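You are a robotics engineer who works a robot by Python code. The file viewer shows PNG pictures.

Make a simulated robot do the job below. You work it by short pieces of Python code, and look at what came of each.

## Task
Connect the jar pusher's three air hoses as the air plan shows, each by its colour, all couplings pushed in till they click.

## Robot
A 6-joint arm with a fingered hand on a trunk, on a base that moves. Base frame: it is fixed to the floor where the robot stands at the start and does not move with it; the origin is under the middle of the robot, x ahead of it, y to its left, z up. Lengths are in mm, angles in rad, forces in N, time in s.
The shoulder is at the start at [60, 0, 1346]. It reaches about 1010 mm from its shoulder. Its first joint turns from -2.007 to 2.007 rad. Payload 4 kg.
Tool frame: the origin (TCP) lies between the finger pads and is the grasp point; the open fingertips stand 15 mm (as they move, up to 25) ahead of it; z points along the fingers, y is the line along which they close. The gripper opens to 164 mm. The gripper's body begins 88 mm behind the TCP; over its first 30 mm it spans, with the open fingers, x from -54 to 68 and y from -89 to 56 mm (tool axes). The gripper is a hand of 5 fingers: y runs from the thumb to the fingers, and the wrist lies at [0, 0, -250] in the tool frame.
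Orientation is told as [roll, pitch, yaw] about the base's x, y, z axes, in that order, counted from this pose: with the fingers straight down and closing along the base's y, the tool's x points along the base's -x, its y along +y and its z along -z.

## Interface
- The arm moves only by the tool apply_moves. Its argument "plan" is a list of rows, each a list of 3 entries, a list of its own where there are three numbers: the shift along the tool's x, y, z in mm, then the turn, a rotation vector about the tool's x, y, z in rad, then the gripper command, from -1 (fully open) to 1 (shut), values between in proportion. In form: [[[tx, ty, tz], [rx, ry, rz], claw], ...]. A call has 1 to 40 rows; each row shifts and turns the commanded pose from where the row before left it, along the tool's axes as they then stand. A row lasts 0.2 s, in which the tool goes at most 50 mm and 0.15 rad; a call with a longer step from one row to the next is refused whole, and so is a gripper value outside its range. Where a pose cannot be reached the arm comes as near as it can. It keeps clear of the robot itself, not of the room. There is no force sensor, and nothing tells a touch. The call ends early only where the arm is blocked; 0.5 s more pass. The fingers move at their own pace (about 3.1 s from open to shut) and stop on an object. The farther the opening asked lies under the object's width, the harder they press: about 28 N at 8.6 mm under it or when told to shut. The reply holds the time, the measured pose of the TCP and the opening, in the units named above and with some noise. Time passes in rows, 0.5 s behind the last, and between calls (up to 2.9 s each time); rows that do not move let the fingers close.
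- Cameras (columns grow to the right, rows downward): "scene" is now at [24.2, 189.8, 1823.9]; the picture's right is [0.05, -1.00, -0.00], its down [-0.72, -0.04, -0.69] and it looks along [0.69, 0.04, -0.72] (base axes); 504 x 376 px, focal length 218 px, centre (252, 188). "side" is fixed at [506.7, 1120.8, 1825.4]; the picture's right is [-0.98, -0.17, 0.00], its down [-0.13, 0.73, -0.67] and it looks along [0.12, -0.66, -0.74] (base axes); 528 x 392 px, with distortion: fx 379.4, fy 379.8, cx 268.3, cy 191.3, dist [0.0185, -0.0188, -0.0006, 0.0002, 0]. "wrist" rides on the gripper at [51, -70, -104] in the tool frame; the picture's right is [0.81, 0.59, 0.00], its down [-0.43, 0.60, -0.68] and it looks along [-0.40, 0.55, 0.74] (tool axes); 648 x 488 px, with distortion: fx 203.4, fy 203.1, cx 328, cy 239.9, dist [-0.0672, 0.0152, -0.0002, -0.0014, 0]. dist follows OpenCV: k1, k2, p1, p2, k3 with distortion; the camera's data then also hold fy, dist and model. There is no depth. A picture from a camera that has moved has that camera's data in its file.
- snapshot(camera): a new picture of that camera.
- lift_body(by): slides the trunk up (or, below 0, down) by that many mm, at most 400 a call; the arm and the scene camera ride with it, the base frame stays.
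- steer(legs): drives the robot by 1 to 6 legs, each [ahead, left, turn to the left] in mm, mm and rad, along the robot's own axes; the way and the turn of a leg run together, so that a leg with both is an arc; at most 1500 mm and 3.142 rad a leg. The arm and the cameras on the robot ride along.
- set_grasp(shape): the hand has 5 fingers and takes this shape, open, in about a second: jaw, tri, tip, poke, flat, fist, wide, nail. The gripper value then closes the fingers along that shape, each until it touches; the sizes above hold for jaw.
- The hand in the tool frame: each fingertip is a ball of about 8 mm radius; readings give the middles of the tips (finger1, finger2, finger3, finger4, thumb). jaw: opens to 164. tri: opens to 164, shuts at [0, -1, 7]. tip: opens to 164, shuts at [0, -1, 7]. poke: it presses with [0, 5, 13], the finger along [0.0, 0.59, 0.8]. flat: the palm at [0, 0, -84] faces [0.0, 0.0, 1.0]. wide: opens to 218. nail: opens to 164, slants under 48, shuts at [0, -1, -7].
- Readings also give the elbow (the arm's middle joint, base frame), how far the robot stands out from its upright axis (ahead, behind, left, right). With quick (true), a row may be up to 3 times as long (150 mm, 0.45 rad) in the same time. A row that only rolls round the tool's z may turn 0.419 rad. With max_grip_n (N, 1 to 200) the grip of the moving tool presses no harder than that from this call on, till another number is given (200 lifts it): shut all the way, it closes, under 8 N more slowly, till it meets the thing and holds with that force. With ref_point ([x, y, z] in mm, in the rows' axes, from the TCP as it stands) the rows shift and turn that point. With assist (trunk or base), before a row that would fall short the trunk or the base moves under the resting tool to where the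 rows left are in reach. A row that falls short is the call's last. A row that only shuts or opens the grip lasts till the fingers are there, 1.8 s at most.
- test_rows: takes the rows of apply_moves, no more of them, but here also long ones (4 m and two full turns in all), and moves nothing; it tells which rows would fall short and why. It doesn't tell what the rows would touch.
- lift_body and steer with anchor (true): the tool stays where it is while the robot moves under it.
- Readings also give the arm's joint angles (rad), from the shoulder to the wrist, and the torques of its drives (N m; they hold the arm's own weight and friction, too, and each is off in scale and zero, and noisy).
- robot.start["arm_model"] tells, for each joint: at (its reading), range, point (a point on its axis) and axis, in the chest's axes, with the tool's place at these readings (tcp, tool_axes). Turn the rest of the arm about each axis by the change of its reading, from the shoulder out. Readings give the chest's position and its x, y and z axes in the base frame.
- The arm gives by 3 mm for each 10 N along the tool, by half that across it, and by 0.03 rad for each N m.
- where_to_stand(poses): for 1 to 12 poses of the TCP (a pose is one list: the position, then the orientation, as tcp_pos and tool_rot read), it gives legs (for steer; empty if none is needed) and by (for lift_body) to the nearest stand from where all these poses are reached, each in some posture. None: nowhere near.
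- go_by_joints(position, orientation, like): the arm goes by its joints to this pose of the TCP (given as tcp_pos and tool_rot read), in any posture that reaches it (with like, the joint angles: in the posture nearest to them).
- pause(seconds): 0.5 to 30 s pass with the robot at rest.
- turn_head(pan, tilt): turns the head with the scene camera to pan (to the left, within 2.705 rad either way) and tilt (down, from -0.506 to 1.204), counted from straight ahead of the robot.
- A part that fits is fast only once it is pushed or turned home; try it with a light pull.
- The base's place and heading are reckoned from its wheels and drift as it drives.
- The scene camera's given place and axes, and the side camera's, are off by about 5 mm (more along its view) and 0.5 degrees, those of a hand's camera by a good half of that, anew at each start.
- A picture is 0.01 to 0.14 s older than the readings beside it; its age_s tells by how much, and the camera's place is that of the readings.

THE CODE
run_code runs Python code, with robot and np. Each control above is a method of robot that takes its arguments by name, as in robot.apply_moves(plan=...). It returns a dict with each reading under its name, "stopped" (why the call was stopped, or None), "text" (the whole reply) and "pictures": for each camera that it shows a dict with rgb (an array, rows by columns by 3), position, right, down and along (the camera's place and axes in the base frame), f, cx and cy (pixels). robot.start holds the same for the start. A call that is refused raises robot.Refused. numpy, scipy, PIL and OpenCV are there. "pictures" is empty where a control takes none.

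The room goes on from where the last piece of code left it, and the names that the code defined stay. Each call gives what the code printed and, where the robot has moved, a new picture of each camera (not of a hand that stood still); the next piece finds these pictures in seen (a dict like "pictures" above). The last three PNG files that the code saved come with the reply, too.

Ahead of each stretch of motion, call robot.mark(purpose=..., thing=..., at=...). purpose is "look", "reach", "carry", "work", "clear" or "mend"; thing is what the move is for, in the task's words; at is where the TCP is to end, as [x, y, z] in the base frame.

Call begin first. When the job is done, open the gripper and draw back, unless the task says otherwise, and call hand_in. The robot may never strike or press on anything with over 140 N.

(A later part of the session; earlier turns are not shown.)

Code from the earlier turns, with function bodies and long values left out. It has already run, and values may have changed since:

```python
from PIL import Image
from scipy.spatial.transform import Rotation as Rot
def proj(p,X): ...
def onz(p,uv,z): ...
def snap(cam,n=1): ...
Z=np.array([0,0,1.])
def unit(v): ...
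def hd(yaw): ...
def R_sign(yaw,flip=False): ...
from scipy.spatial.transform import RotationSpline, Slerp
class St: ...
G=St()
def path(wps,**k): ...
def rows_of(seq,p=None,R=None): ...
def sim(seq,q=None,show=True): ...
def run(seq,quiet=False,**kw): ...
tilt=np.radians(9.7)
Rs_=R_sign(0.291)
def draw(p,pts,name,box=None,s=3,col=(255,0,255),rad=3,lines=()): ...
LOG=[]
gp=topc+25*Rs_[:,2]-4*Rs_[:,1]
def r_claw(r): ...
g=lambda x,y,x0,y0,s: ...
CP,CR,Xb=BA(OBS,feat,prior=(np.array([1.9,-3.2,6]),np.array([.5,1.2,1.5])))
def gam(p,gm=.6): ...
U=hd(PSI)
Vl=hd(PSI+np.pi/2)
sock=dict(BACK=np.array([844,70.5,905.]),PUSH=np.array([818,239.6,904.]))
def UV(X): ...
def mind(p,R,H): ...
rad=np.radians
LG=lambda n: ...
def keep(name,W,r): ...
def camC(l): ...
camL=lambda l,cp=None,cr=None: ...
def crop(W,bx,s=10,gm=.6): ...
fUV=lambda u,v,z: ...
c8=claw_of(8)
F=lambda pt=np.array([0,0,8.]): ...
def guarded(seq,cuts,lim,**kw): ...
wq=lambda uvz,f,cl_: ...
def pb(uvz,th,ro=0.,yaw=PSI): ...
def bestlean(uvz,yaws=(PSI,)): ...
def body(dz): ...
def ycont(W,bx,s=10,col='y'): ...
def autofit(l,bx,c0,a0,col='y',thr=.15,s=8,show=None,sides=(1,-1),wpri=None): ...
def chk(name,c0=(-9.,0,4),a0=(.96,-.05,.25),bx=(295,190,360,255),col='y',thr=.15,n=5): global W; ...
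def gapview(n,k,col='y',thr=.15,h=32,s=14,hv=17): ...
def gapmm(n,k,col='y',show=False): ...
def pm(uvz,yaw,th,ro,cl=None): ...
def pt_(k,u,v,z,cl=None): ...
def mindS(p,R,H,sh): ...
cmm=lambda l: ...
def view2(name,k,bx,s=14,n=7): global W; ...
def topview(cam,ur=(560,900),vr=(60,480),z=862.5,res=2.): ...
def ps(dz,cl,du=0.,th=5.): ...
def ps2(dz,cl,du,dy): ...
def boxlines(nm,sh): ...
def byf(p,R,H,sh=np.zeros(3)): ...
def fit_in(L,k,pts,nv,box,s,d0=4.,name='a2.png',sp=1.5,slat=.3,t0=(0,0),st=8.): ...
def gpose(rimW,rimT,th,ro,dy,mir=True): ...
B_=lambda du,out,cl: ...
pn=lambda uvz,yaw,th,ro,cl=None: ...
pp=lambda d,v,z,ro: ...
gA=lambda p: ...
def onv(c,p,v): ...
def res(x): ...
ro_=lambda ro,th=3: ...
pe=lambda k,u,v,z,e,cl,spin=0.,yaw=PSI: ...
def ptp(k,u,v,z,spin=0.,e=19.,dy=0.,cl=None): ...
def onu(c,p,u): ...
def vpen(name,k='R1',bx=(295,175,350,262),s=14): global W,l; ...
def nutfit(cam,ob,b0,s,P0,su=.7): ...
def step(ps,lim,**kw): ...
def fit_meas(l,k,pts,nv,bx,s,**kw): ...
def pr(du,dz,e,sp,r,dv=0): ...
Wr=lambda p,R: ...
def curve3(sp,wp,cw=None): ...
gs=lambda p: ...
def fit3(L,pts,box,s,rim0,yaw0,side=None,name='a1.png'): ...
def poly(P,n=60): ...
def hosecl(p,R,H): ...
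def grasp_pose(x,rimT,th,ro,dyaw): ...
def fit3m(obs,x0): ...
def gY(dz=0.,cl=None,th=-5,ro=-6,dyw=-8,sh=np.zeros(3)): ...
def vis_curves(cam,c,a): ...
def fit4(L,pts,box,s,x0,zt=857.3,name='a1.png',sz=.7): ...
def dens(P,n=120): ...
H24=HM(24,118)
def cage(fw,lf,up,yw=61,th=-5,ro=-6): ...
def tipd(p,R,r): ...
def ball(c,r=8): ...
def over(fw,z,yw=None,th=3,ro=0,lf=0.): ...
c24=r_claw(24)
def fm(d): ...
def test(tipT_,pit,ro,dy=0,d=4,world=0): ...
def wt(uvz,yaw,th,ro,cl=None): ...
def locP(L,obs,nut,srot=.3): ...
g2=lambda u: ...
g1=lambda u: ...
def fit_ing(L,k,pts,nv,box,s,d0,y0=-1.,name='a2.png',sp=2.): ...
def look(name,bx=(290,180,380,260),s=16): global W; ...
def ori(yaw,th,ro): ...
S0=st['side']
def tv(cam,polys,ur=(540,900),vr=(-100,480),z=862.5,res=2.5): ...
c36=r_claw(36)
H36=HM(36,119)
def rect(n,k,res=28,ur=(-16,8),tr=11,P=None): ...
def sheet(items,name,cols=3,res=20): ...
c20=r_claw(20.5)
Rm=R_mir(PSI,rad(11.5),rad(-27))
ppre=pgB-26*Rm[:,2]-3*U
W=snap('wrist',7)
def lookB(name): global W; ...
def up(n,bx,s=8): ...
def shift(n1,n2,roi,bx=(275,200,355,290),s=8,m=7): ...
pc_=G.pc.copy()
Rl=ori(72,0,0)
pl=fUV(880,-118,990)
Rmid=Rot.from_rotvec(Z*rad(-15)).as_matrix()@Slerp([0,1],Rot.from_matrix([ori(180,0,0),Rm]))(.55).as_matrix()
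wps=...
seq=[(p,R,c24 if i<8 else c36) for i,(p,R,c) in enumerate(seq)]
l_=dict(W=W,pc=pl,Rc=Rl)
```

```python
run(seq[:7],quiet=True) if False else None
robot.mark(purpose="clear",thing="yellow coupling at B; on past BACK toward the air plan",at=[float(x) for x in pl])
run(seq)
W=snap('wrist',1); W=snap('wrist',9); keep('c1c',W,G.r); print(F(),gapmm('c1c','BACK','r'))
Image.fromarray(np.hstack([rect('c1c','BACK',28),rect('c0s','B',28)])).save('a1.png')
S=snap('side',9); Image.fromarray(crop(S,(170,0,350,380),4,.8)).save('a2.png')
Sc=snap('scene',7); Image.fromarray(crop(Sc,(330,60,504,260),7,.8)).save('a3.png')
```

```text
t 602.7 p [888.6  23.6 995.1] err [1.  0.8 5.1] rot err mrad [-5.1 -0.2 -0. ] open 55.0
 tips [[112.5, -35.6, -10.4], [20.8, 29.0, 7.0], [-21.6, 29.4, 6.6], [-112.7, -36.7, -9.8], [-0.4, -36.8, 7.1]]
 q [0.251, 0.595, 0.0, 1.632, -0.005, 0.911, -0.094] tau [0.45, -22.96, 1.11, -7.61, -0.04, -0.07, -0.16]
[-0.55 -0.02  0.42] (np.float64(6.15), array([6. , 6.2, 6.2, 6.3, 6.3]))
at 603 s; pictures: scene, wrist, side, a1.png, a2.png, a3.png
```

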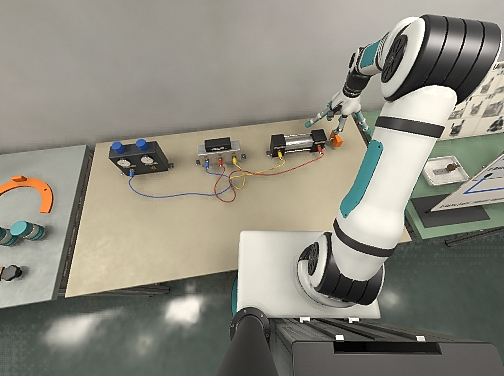

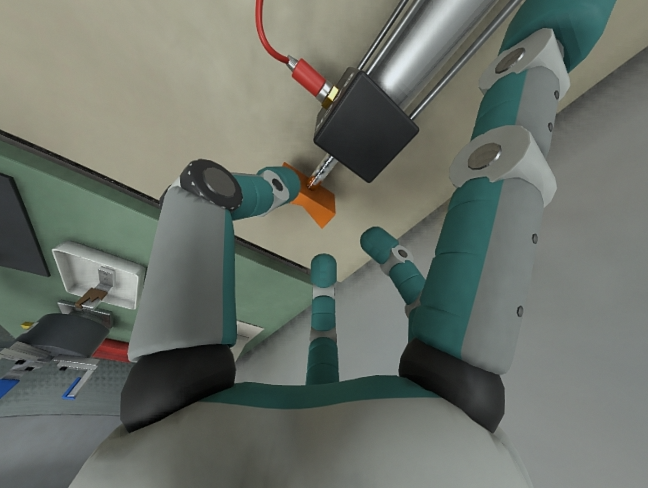

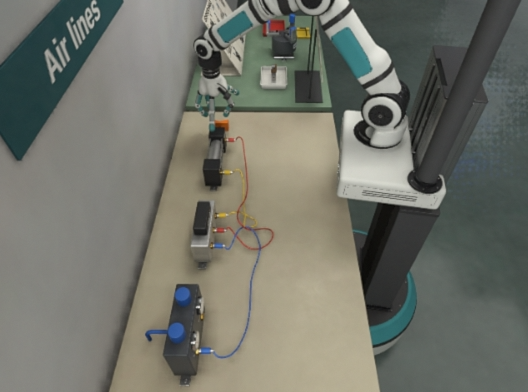

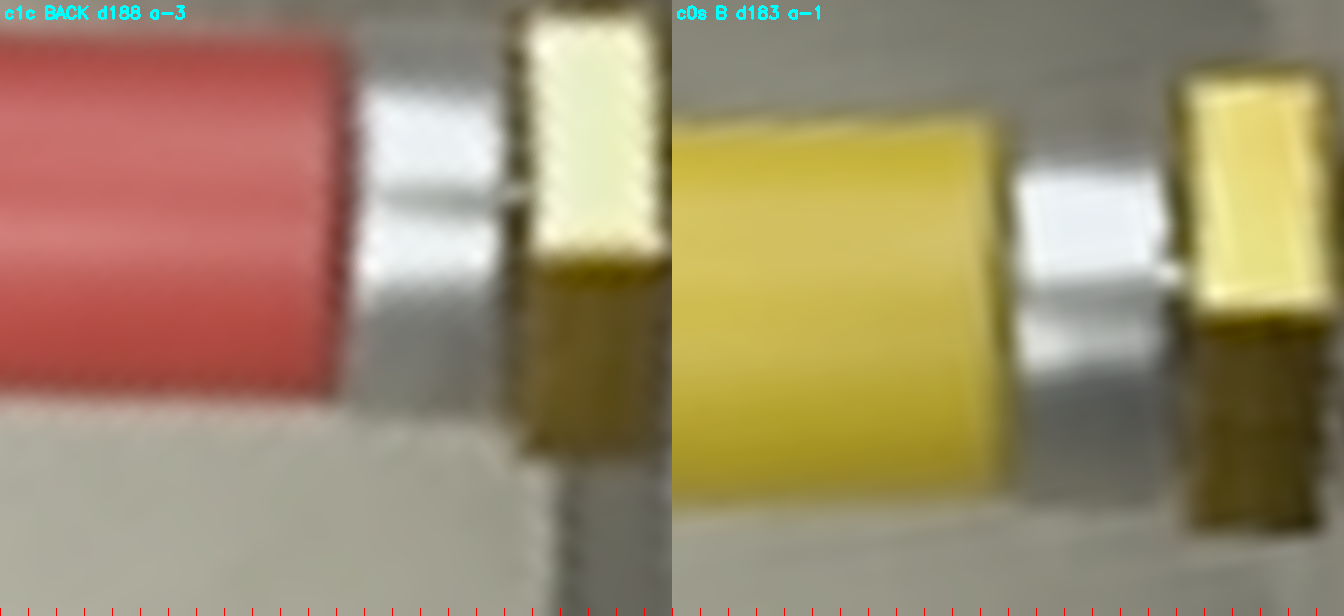

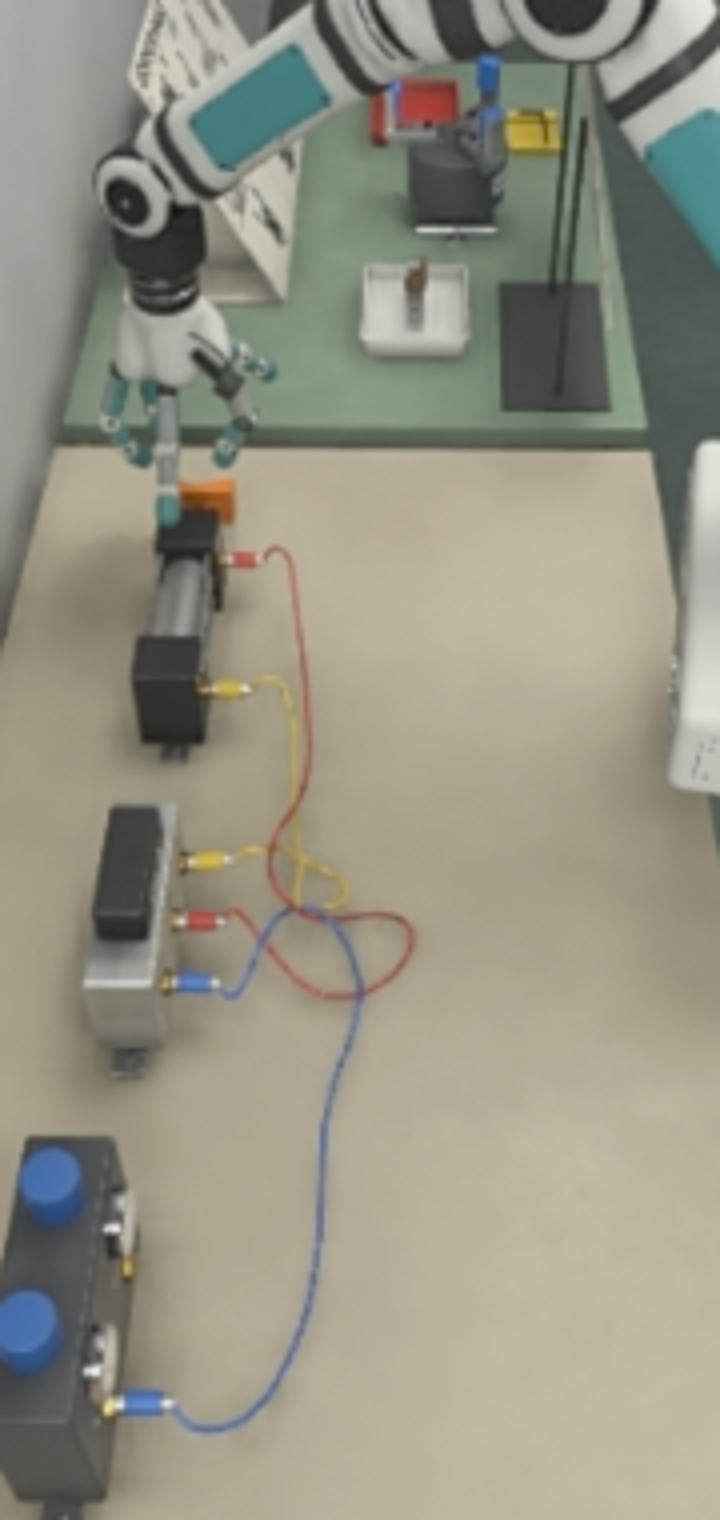

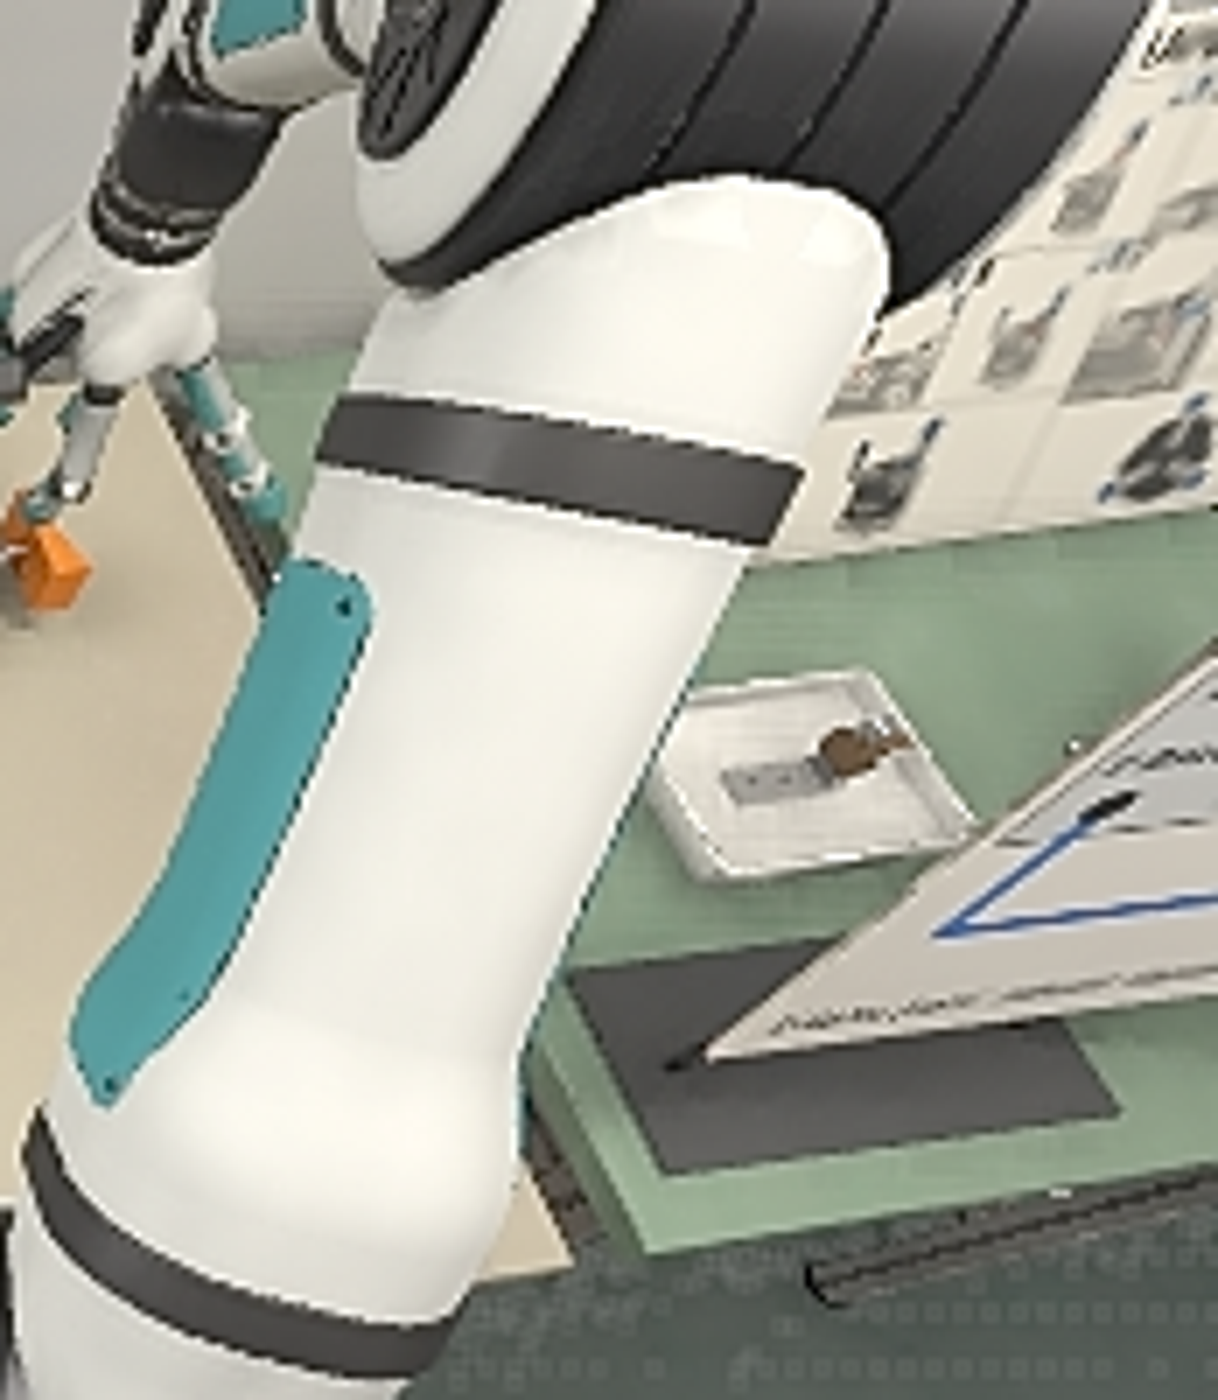

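```python
FT=np.array([[544,429,863],[620,181,863],[732,213,863],[657,461,863.]])
pk_,Rk_=G.parked; Dk=Rk_@Rs_.T; FK=(FT-gp)@Dk.T+pk_; print(np.round(FK))
draw(gam(S,.8),[],'a1.png',(280,50,345,115),20,lines=[np.r_[FK,FK[:1]]],col=(255,0,255))
draw(gam(Sc,.8),[],'a2.png',(395,150,504,240),12,lines=[np.r_[FK,FK[:1]]],col=(255,0,255))
draw(gam(S0,.8),[],'a3.png',(240,165,310,250),16,lines=[np.r_[FT,FT[:1]]],col=(255,0,255))
print(np.degrees(tilt),UV(gp),UV(FT.mean(0)))
```

```text
[[ 508. -297.  862.]
 [ 558. -551.  862.]
 [ 673. -531.  862.]
 [ 623. -276.  862.]]
9.7 [ 686.45  220.45 1286.03] [681.02 215.9  863.  ]
at 603 s; pictures: a1.png, a2.png, a3.png
```

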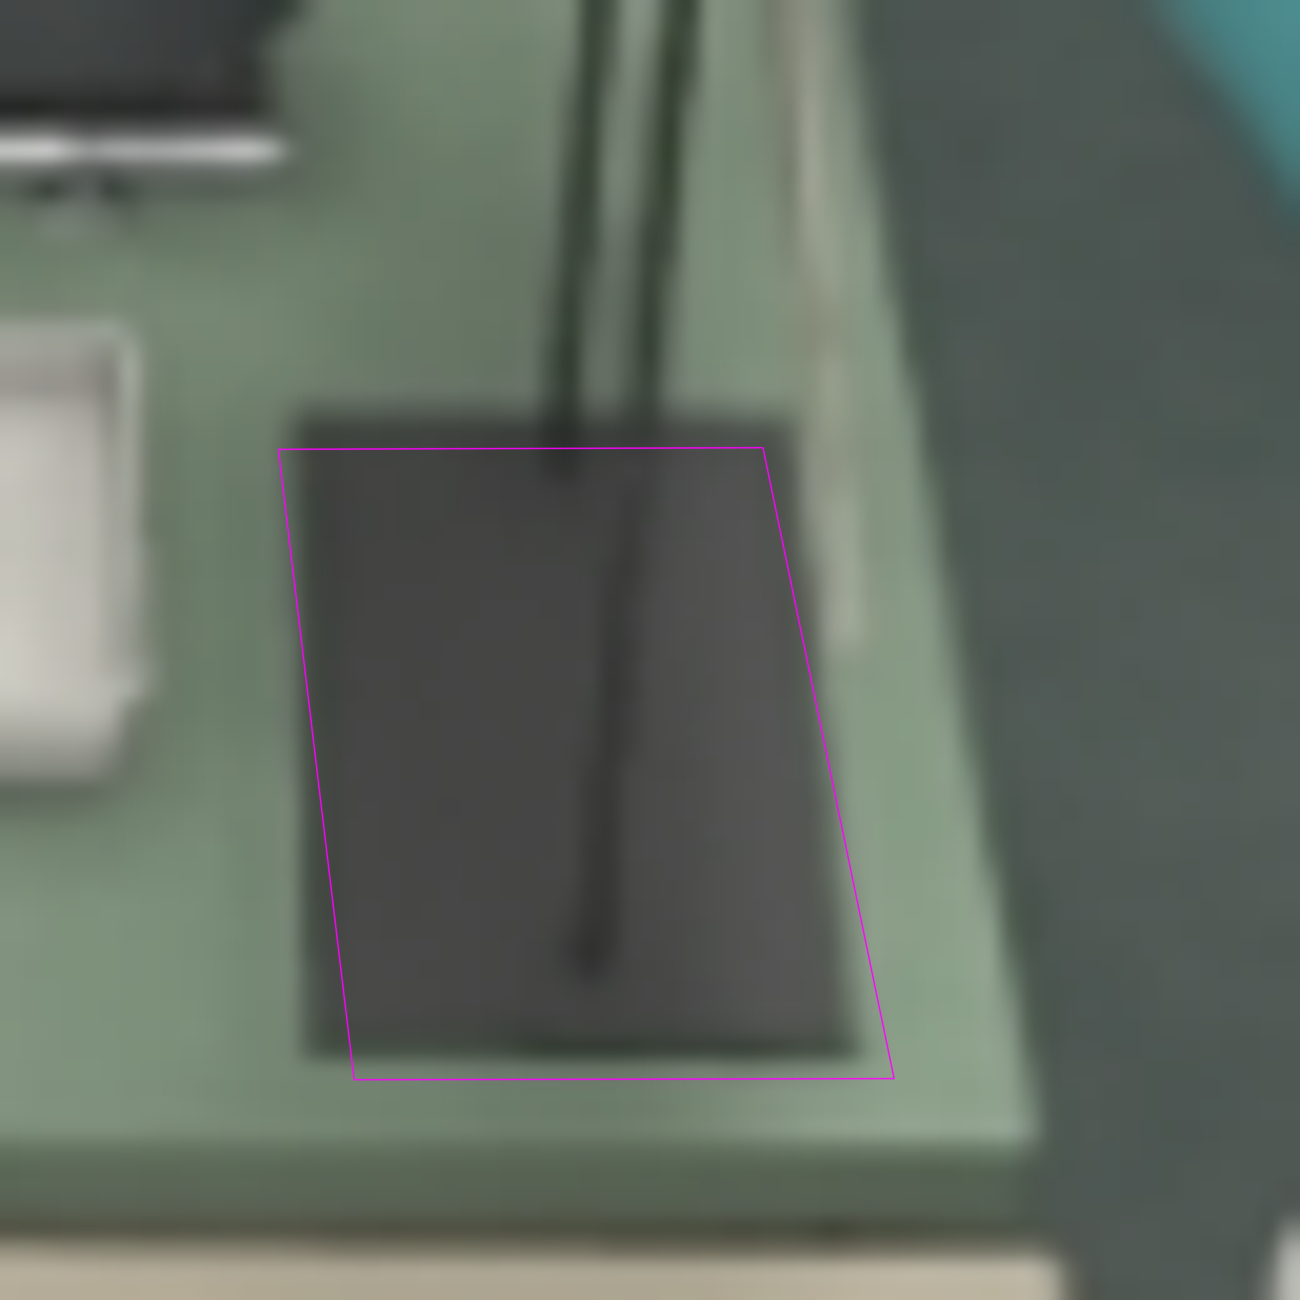

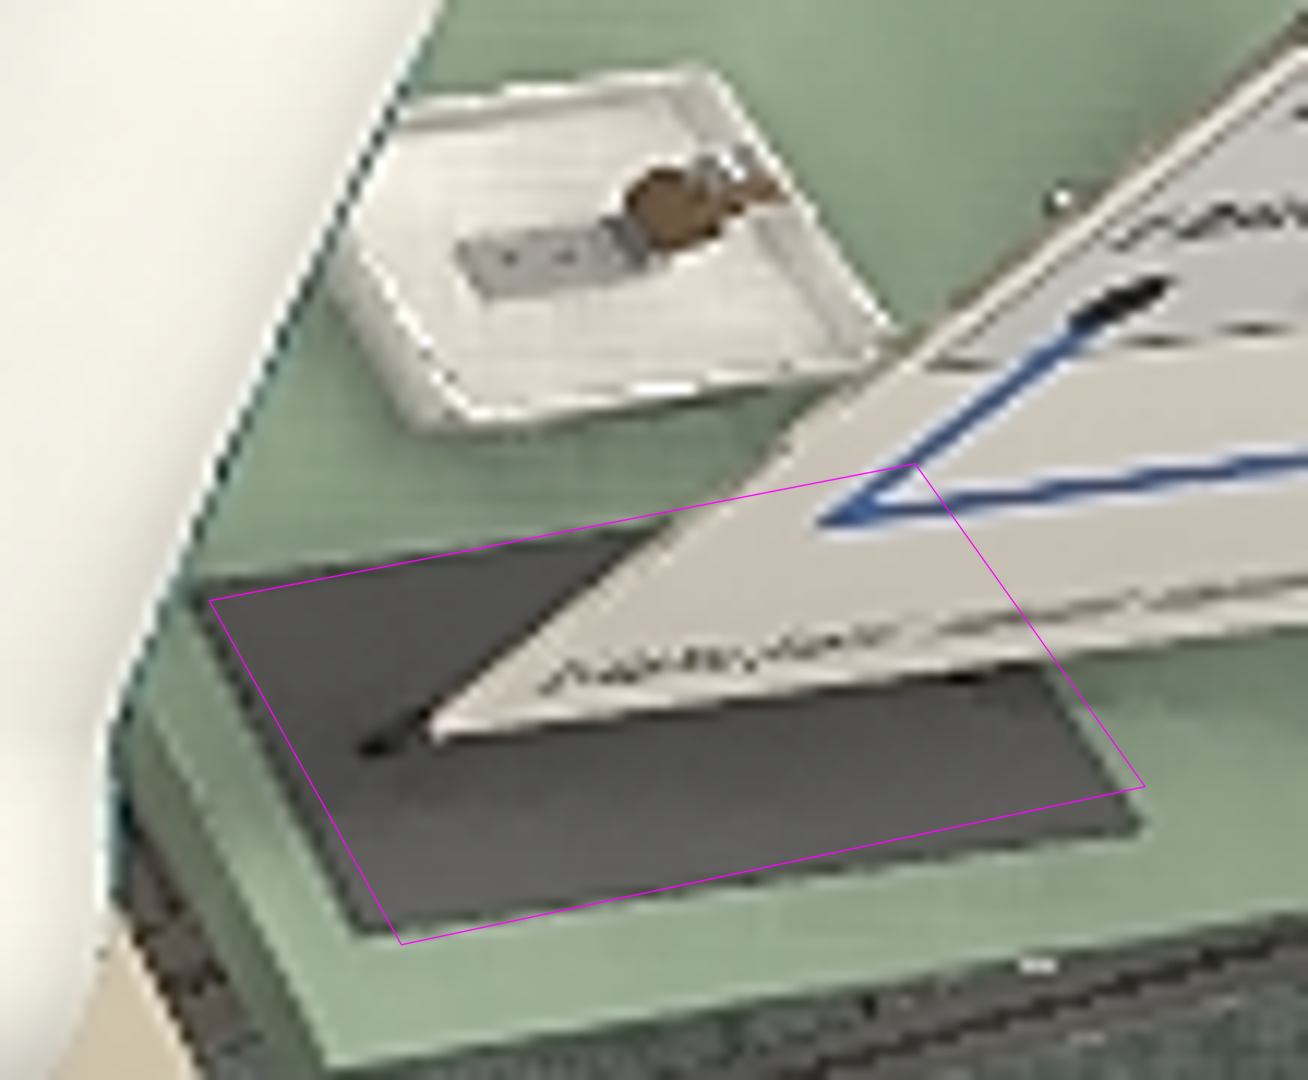

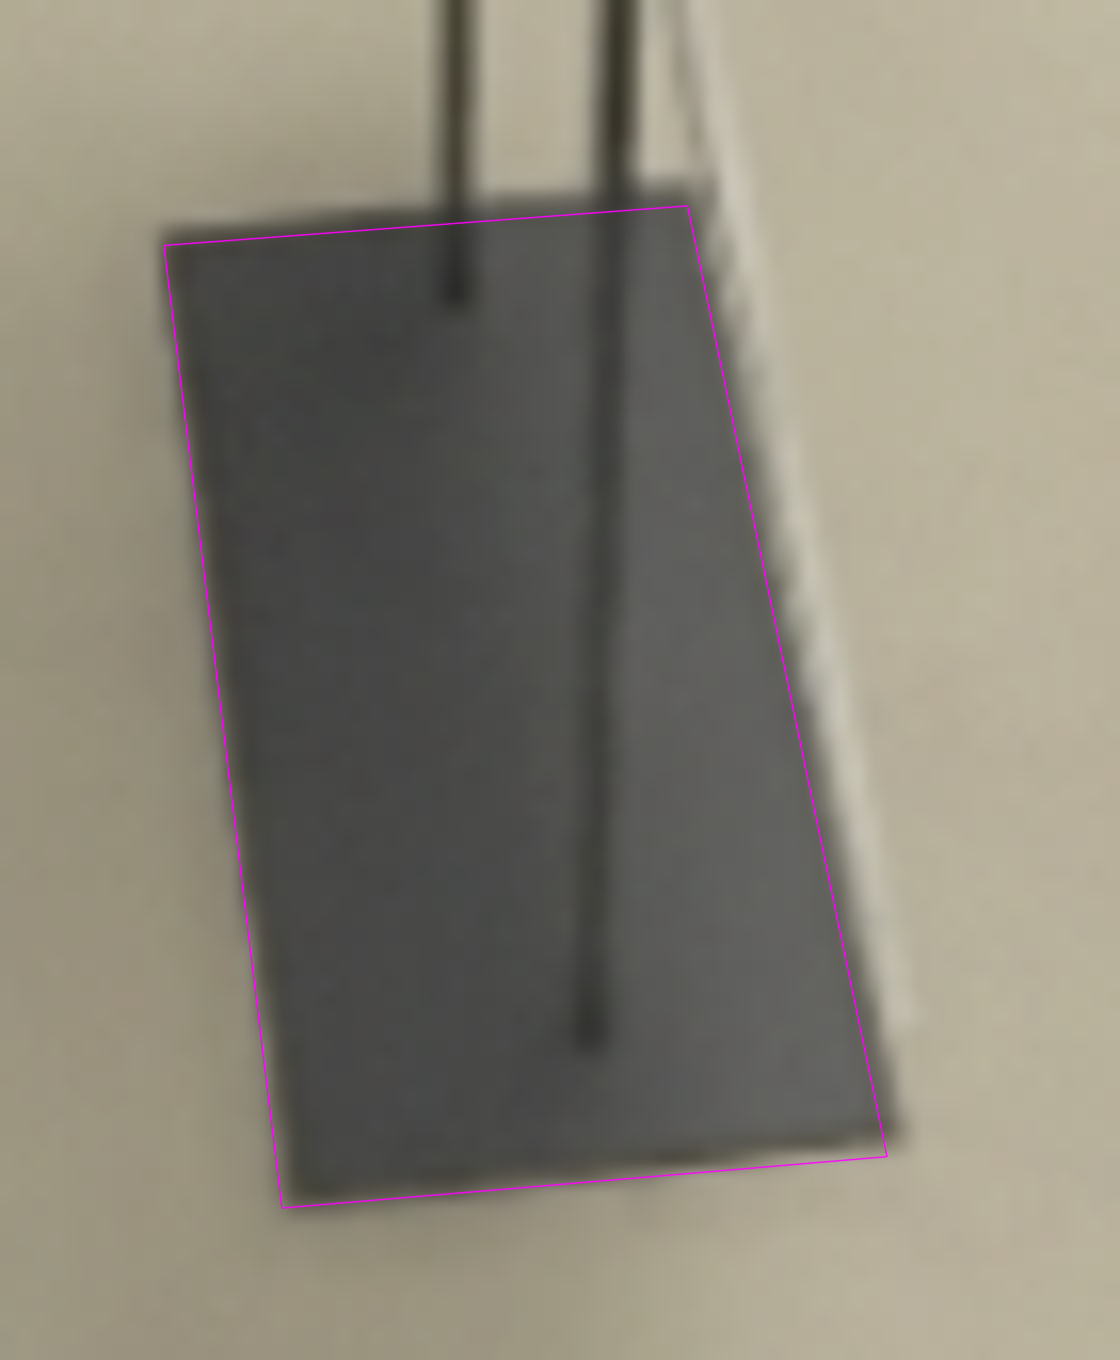

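```python
FKs=np.array([onz(S,g(*u,280,50,20),863) for u in [(862,1055),(795,415),(290,412),(305,1058)]])
FKc=np.array([onz(Sc,g(*u,395,150,12),863) for u in [(362,938),(1140,830),(188,585)]])
FP=np.array([onz(S0,g(*u,240,165,16),863) for u in [(906,1140),(700,185),(160,230),(292,1205)]])
def yawc(P): d=(P[1]-P[0])+(P[2]-P[3]); return np.arctan2(d[1],d[0])+np.pi/2,P.mean(0)
print(yawc(FP),yawc(FKs),np.round(FKc),np.arctan2(*(FKc[1]-FKc[0])[1::-1])+np.pi/2,(FKc[1]+FKc[2])/2, FK.mean(0))
print(np.round(UV(FP),1))
yk=0.291+(yawc(FKs)[0]-yawc(FP)[0]); print(yk)
```

```text
(np.float64(0.301164386621791), array([636.89, 316.87, 863.  ])) (np.float64(0.13939167718367895), array([ 593.37, -423.1 ,  863.  ])) [[ 509. -284.  863.]
 [ 543. -541.  863.]
 [ 628. -270.  863.]] 0.1318425742863374 [ 585.73 -405.56  863.  ] [ 590.59 -413.82  861.5 ]
[[601.2 333.6 863. ]
 [637.8  74.2 863. ]
 [757.4  89.8 863. ]
 [719.7 350.5 863. ]]
0.12922729056188792
at 603 s; pictures: none, as the robot has not moved
```

```python
Rk_=R_sign(0.131); pk_=np.array([596.5,-408.5,1285.])
robot.mark(purpose="reach",thing="air plan sign, to put it back",at=[float(x) for x in pk_])
body(250)
c40=r_claw(40)
pre=pk_-75*Rk_[:,2]
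Rh=Slerp([0,1],Rot.from_matrix([G.Rc,Rk_]))
wps=[(np.array([810,-90,1335.]),Rh(.35).as_matrix(),c40),(np.array([680,-300,1392.]),Rh(.85).as_matrix(),c40),(pre,Rk_,c40)]
seq=[(p,R,c40) for p,R,c in path(wps,v=46,w=.13,ramp=3)]; sim(seq)
print([np.round(p).tolist() for p,R,c in seq])
```

```text
chest z 1438.4 stopped None err [1.32 0.78 4.4 ]
rows 16 end q [ 1.06  0.7   1.17 -0.16  1.34 -1.15] min margins [0.9  0.73 0.92 2.7  0.06 1.85] max step [0.07 0.05 0.06 0.02 0.06 0.09]
[[883.0, 16.0, 1247.0], [874.0, 3.0, 1261.0], [860.0, -17.0, 1282.0], [840.0, -45.0, 1307.0], [819.0, -76.0, 1328.0], [797.0, -109.0, 1344.0], [776.0, -144.0, 1357.0], [755.0, -179.0, 1370.0], [733.0, -214.0, 1380.0], [711.0, -250.0, 1388.0], [689.0, -286.0, 1392.0], [666.0, -322.0, 1390.0], [643.0, -357.0, 1381.0], [626.0, -382.0, 1371.0], [615.0, -399.0, 1363.0], [609.0, -407.0, 1359.0]]
at 606 s; pictures: scene, wrist, side
```

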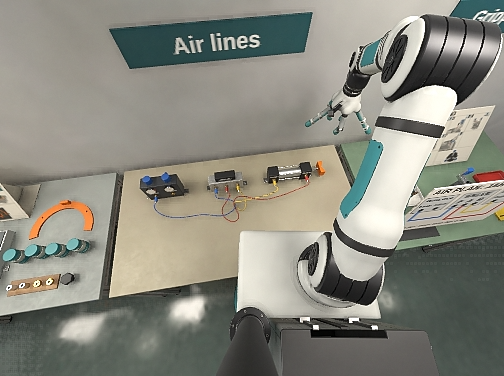

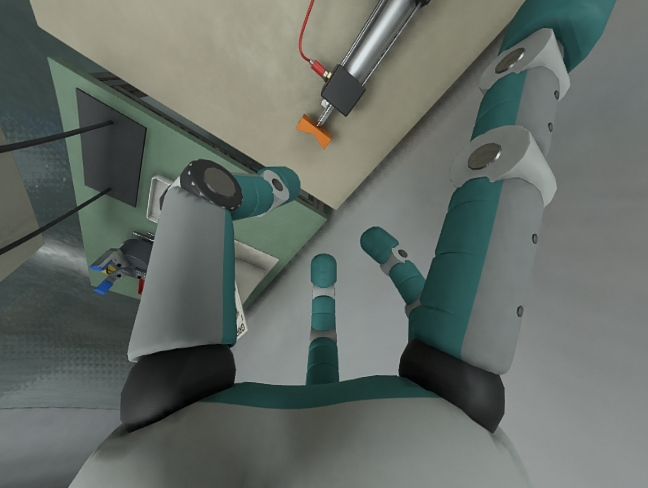

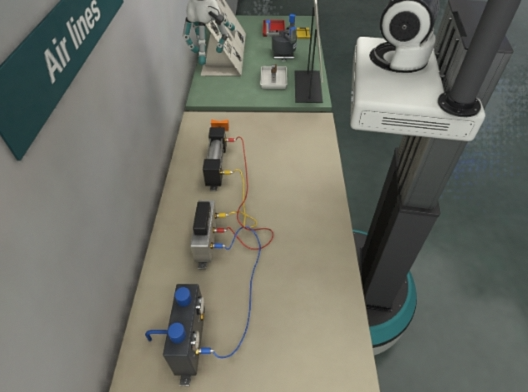

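```python
pre=pk_-68*Rk_[:,2]
wps=[(np.array([810,-90,1325.]),Rh(.35).as_matrix(),c40),(np.array([680,-300,1372.]),Rh(.85).as_matrix(),c40),(pre,Rk_,c40)]
seq=[(p,R,c40) for p,R,c in path(wps,v=46,w=.13,ramp=3)]; sim(seq)
run(seq,max_grip_n=200)
W=snap('wrist',1); W=snap('wrist',5); keep('s1a',W,G.r); L=LOG[-1]
def edge(p,R,h=-25,w=215): return np.array([p+R@np.array([x,0,h]) for x in np.linspace(-w,w,40)])
E=edge(pk_,Rk_); E=E[((E-camL(L)['position'])@camL(L)['along'])>25]
draw(gam(camL(L),.8),[],'a1.png',(0,0,648,488),2,lines=[E,np.array([pk_-25*Rk_[:,2],pk_+280*Rk_[:,2]])],col=(255,0,255))
```

```text
rows 15 end q [ 1.06  0.7   1.18 -0.16  1.33 -1.15] min margins [0.89 0.75 0.91 2.7  0.08 1.85] max step [0.07 0.05 0.07 0.02 0.06 0.1 ]
t 610.1 p [ 608.  -406.  1358.2] err [0.1 1.  6.2] rot err mrad [1.9 1.  2.8] open 63.0
 tips [[112.5, -35.6, -10.4], [24.2, 33.3, 7.3], [-24.1, 31.5, 7.4], [-112.7, -36.7, -9.8], [-0.3, -39.5, 6.7]]
 q [1.056, 0.679, 0.0, 1.19, -0.161, 1.337, -1.15] tau [0.67, -25.95, 1.39, -8.22, -0.2, -0.06, -0.19]
at 610 s; pictures: scene, wrist, side, a1.png
```

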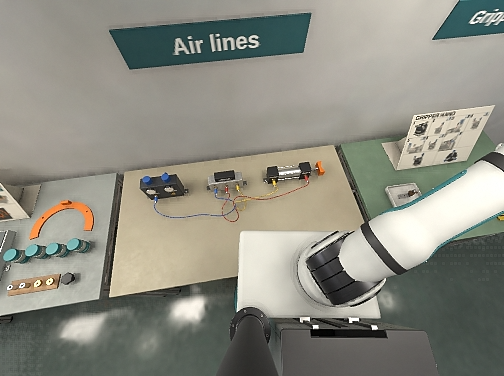

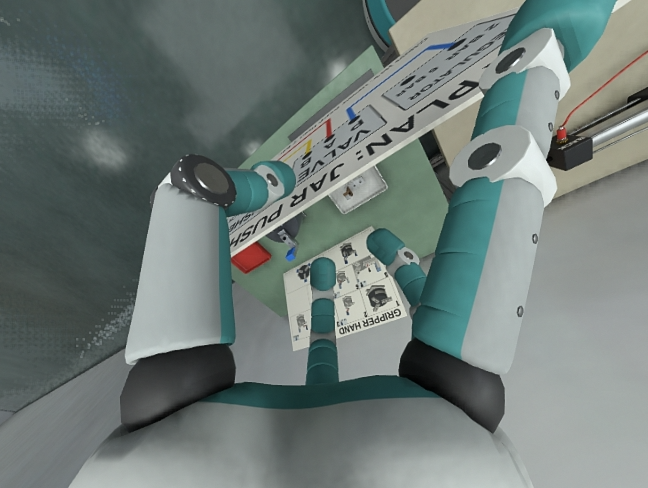

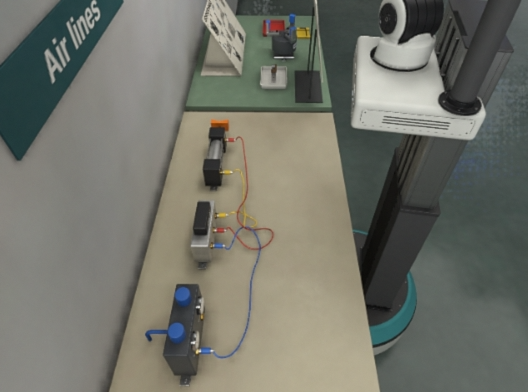

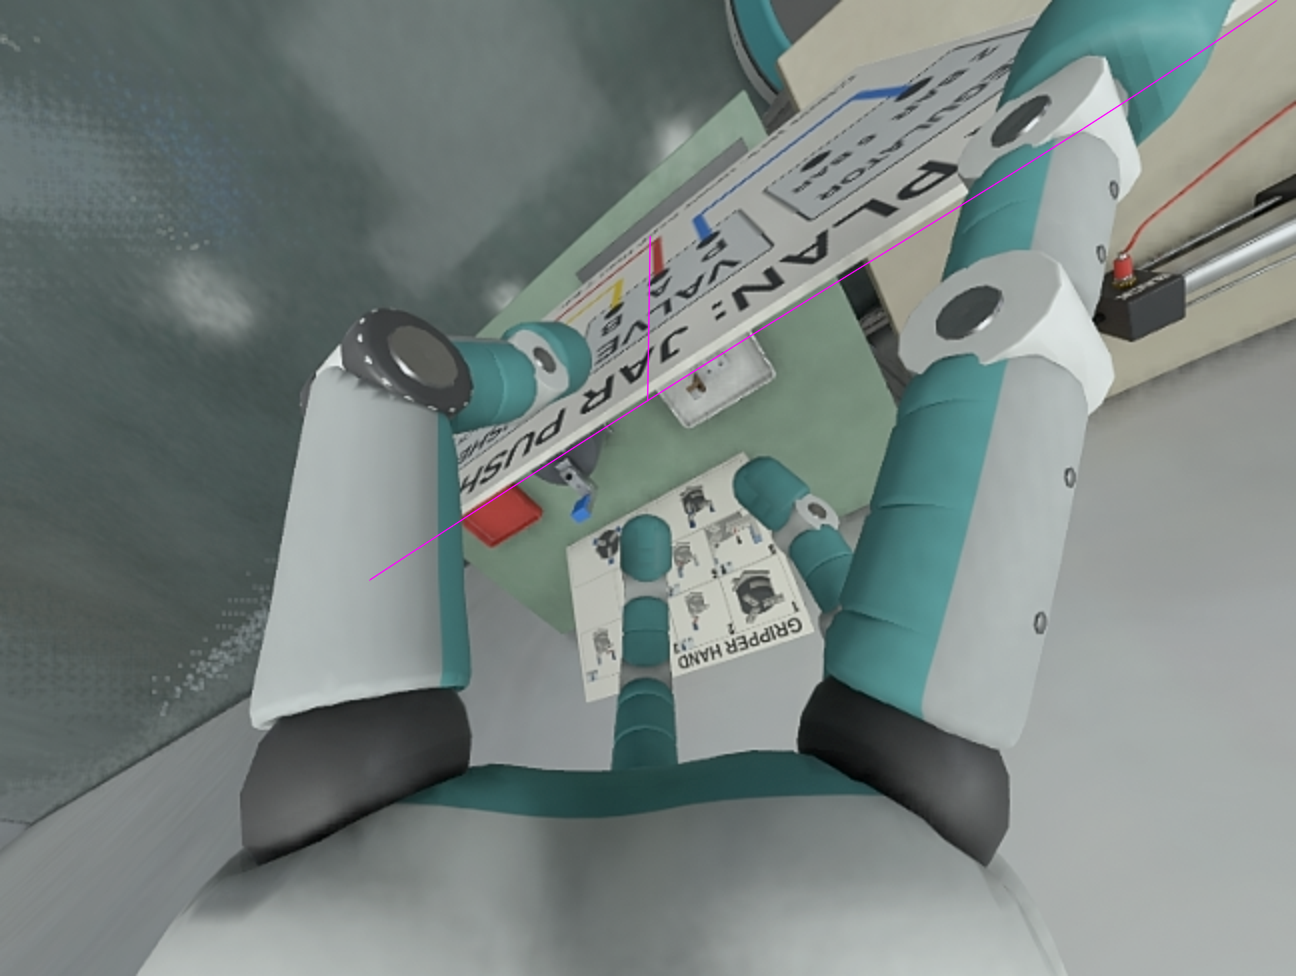

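```python
pk2=pk_+5*Rk_[:,0]+2*Rk_[:,2]
seq=path([(pk2-35*Rk_[:,2],Rk_,c40),(pk2,Rk_,c40)],v=18,w=.1,ramp=2); seq=[(p,R,c40 if i<3 else c24) for i,(p,R,c) in enumerate(seq)]+[(pk2,Rk_,1.),(pk2,Rk_,1.)]
print(len(seq)); run(seq)
W=snap('wrist',1); W=snap('wrist',5); keep('s1b',W,G.r); print(F())
S1=snap('side',5); Image.fromarray(np.hstack([crop(S,(280,0,345,115),10,.8),crop(S1,(280,0,345,115),10,.8)])).save('a1.png')
```

```text
8
t 614.3 p [ 595.9 -403.  1287.4] err [0.4 0.6 4.4] rot err mrad [ 2.2 -1.   2.8] open 1.1
 tips [[100.2, -31.5, 0.5], [5.8, 6.9, 7.0], [-4.7, 7.7, 7.0], [-93.9, -31.3, 3.0], [0.1, -5.4, 5.6]]
 q [1.07, 0.716, 0.0, 1.309, -0.169, 1.183, -1.136] tau [0.47, -29.33, 0.69, -10.15, -0.45, -0.2, -0.14]
[-0.04 -0.76  5.08]
at 614 s; pictures: scene, wrist, side, a1.png
```

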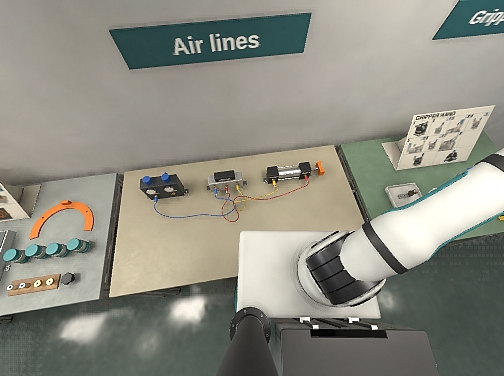

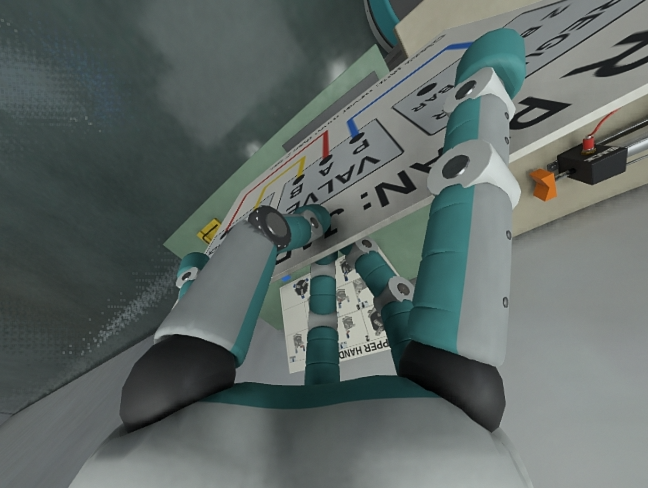

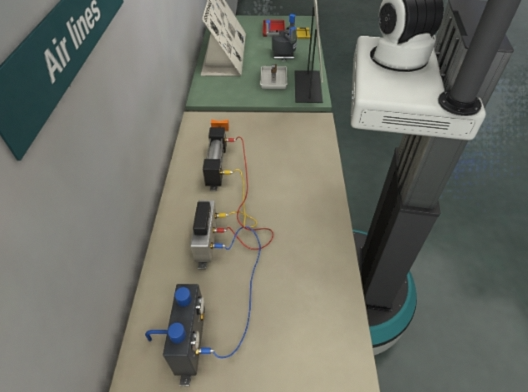

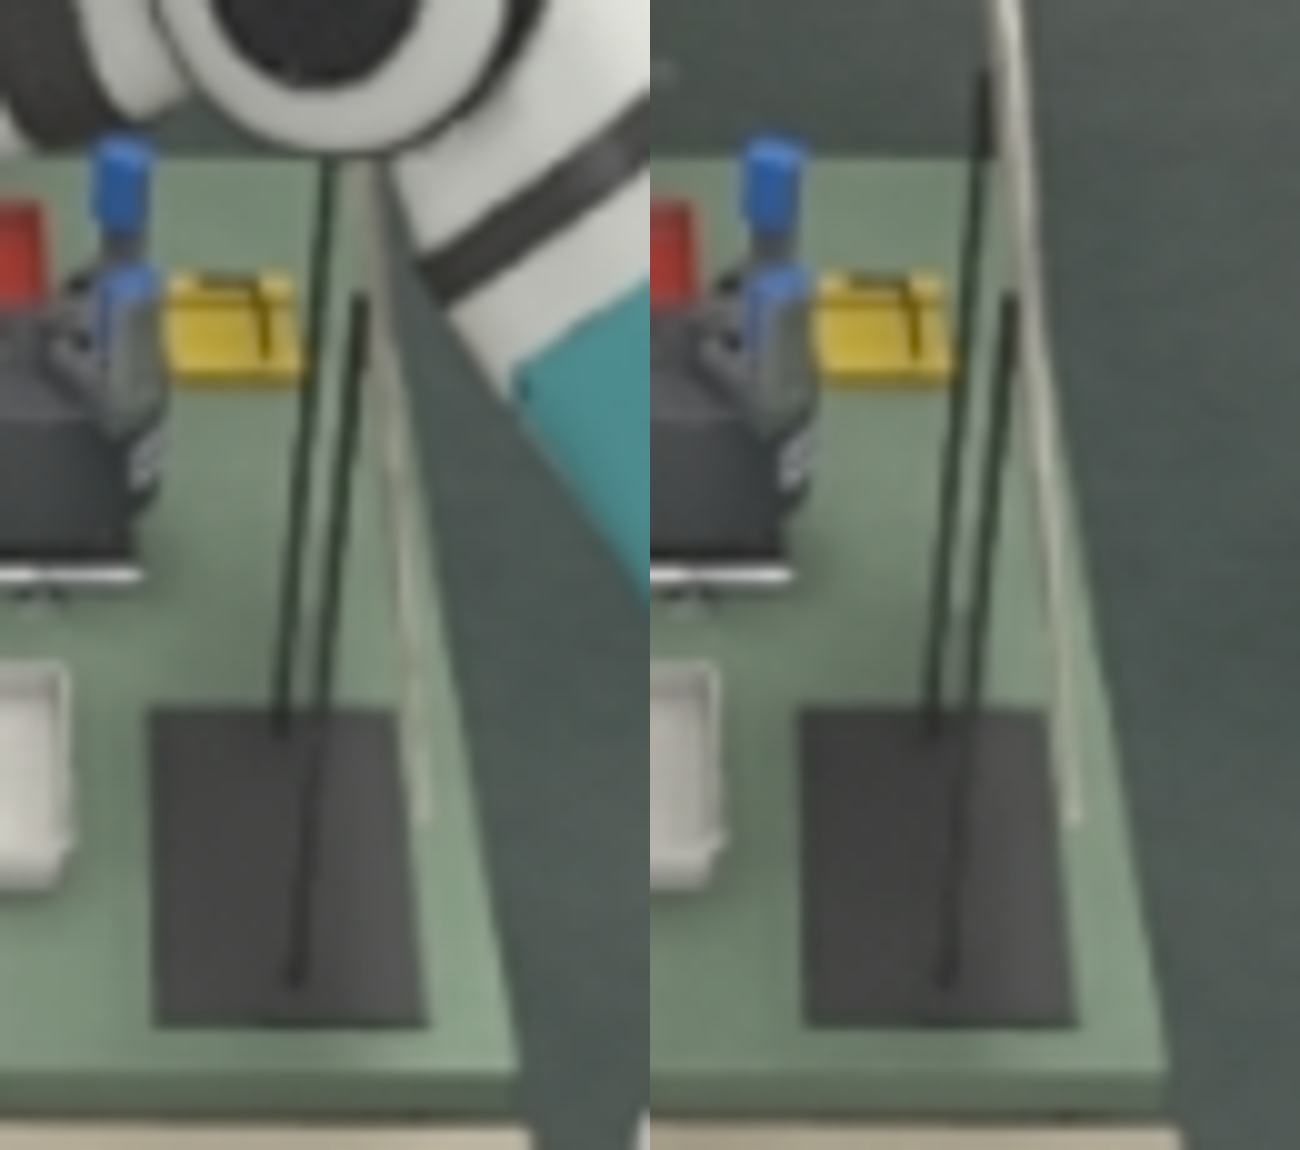

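```python
S=snap('side',9)
cO=FP.mean(0); 
def foot(du,dv,ph): return (FP-cO)@Rot.from_rotvec(Z*rad(ph)).as_matrix().T+cO+du*U+dv*Vl
tvim=topview(S,(600,800),(40,420),862.5,3.).astype(float)
red=(tvim[...,0]-tvim[...,1]>22)&(tvim[...,0]>120); yel=(tvim[...,0]-tvim[...,2]>58)&(tvim[...,1]>140)&(tvim[...,0]-tvim[...,1]<25)
ii,jj=np.where(red|yel); HP=np.c_[800-ii/3.,420-jj/3.]
def clr(Q):
    Q=UV(Q)[:,:2]; c=Q.mean(0); e1=unit(Q[1]-Q[0]); e2=np.array([-e1[1],e1[0]]); h=np.array([np.linalg.norm(Q[1]-Q[0]),np.linalg.norm(Q[2]-Q[1])])/2
    d=np.abs(np.c_[(HP-c)@e1,(HP-c)@e2])-h; D=np.linalg.norm(np.maximum(d,0),axis=1)+np.minimum(d.max(1),0); return D[HP[:,1]>220].min(),D[HP[:,1]<=220].min()
res_=[]
for ph in range(6,22,2):
    best=None
    for du in np.arange(-45,-10,1.):
        for dv in np.arange(-35,10,2.):
            a,b=clr(foot(du,dv,ph)); 
            if min(a,b)>=5 and (best is None or np.hypot(du,dv)<best[0]): best=(round(np.hypot(du,dv),1),du,dv,round(a,1),round(b,1))
    print(ph,best)
im=tv(S,[(FP,(255,0,255)),(foot(-29,-13,14),(0,255,255))]); Image.fromarray(im).save('a1.png')
```

```text
6 (np.float64(45.9), np.float64(-44.0), np.float64(-13.0), np.float64(5.2), np.float64(38.3))
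8 (np.float64(42.4), np.float64(-41.0), np.float64(-11.0), np.float64(5.4), np.float64(31.1))
10 (np.float64(38.6), np.float64(-37.0), np.float64(-11.0), np.float64(5.2), np.float64(22.9))
12 (np.float64(35.2), np.float64(-34.0), np.float64(-9.0), np.float64(5.1), np.float64(16.0))
14 (np.float64(31.8), np.float64(-28.0), np.float64(-15.0), np.float64(5.2), np.float64(6.6))
16 (np.float64(31.0), np.float64(-31.0), np.float64(-1.0), np.float64(5.7), np.float64(5.2))
18 (np.float64(35.0), np.float64(-35.0), np.float64(-1.0), np.float64(12.1), np.float64(5.9))
20 (np.float64(38.0), np.float64(-38.0), np.float64(-1.0), np.float64(17.5), np.float64(5.5))
at 614 s; pictures: a1.png
```

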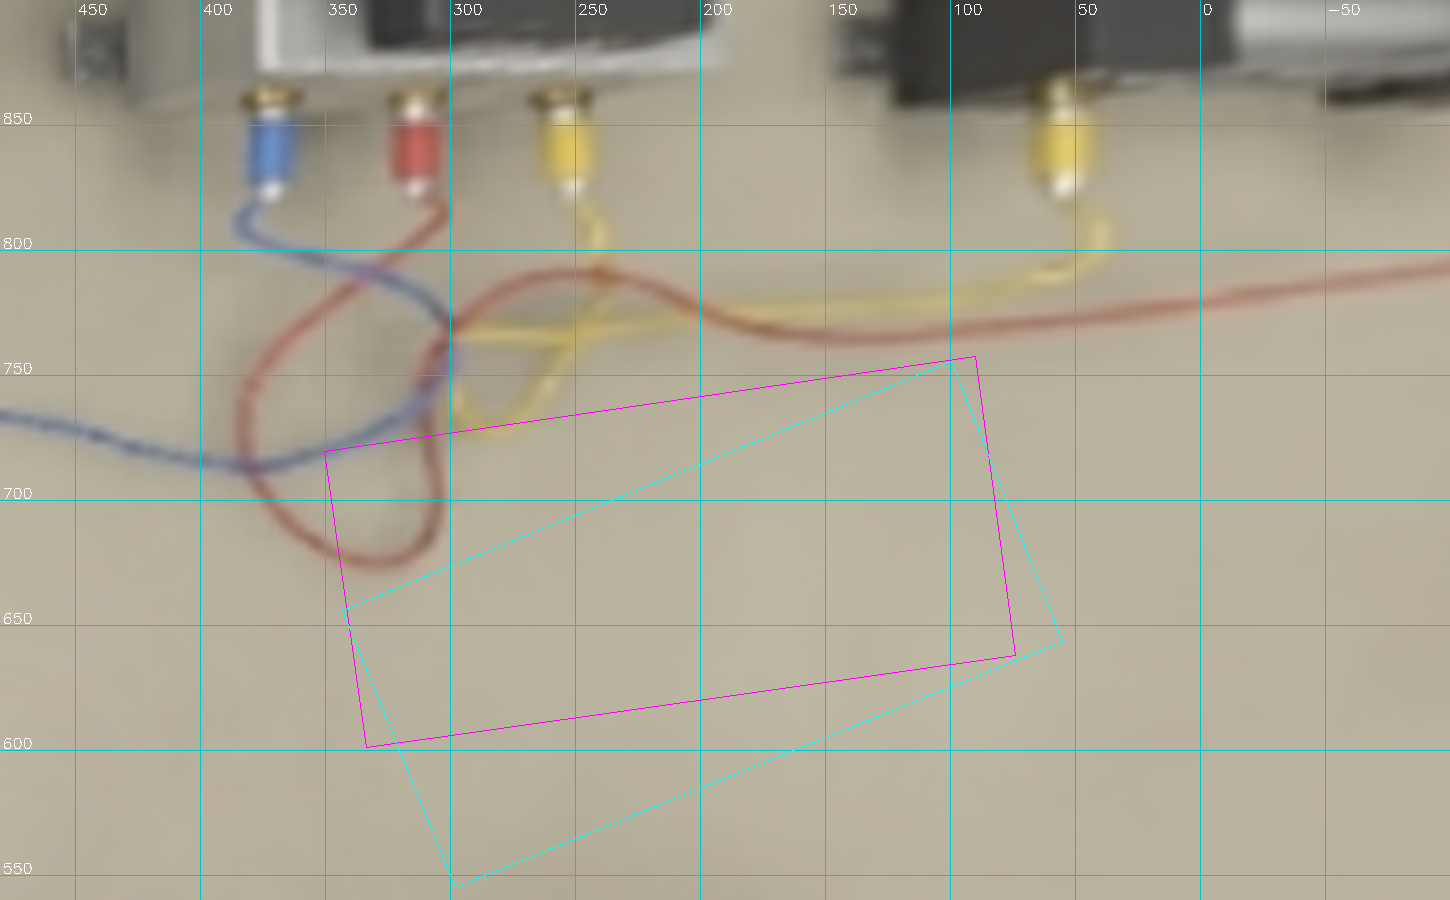

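```python
yF=0.291+rad(15); nF=hd(yF); nK=hd(.131)
def tcpF(du=-30,dv=-6,y=None):
    y=yF if y is None else y; p=FT.mean(0)+du*U+dv*Vl+5.3*hd(y)+8.4*hd(y+np.pi/2); p[2]=pk2[2]; return p
pF=tcpF(); print(pF,UV(pF),UV(pk2))
hov=pF-24*nF+18*Z; yH=yF+rad(1.5)
wps=[(pk2-8*nK+14*Z,Rk_,1.),(pk2-14*nK+48*Z+12*Vl,Rk_,1.),(fUV(560,-250,pk2[2]+52),R_sign(.25),1.),(fUV(612,20,pk2[2]+50),R_sign(.46),1.),(hov+22*Z-25*Vl-3*U,R_sign(yH),1.),(hov,R_sign(yH),1.)]
seq=path(wps,v=32,w=.08,ramp=6); Q=sim(seq)
print([np.round(UV(p)).astype(int).tolist() for p,R,c in seq])
```

```text
[ 609.68  320.26 1283.03] [ 652.69  219.69 1283.03] [ 524.1  -492.78 1283.03]
rows 30 end q [-0.51 -0.07  2.38 -0.02  1.   -0.06] min margins [0.87 0.09 0.13 2.69 0.18 1.84] max step [0.11 0.07 0.11 0.01 0.03 0.08]
[[522, -493, 1287], [517, -493, 1295], [513, -491, 1308], [510, -485, 1325], [513, -466, 1332], [518, -439, 1333], [525, -408, 1334], [532, -377, 1334], [539, -346, 1335], [546, -315, 1335], [553, -284, 1335], [559, -253, 1335], [566, -221, 1335], [572, -190, 1335], [579, -159, 1335], [585, -128, 1335], [591, -96, 1334], [597, -65, 1334], [603, -34, 1334], [608, -2, 1333], [613, 29, 1333], [617, 61, 1332], [620, 93, 1331], [622, 124, 1329], [624, 152, 1327], [626, 174, 1325], [628, 192, 1321], [629, 202, 1311], [630, 207, 1304], [631, 210, 1301]]
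at 614 s; pictures: none, as the robot has not moved
```

```python
t_=robot.test_rows(plan=rows_of(seq)); print(t_['text'][:500])
```

```text
every row is in reach
fingertips at the last pose, as now bent (base frame): [[508.0, 375.0, 1311.0], [591.0, 317.0, 1298.0], [597.0, 307.0, 1298.0], [615.0, 213.0, 1308.0], [584.0, 305.0, 1301.0]]
at 614 s; pictures: scene, wrist, side
```

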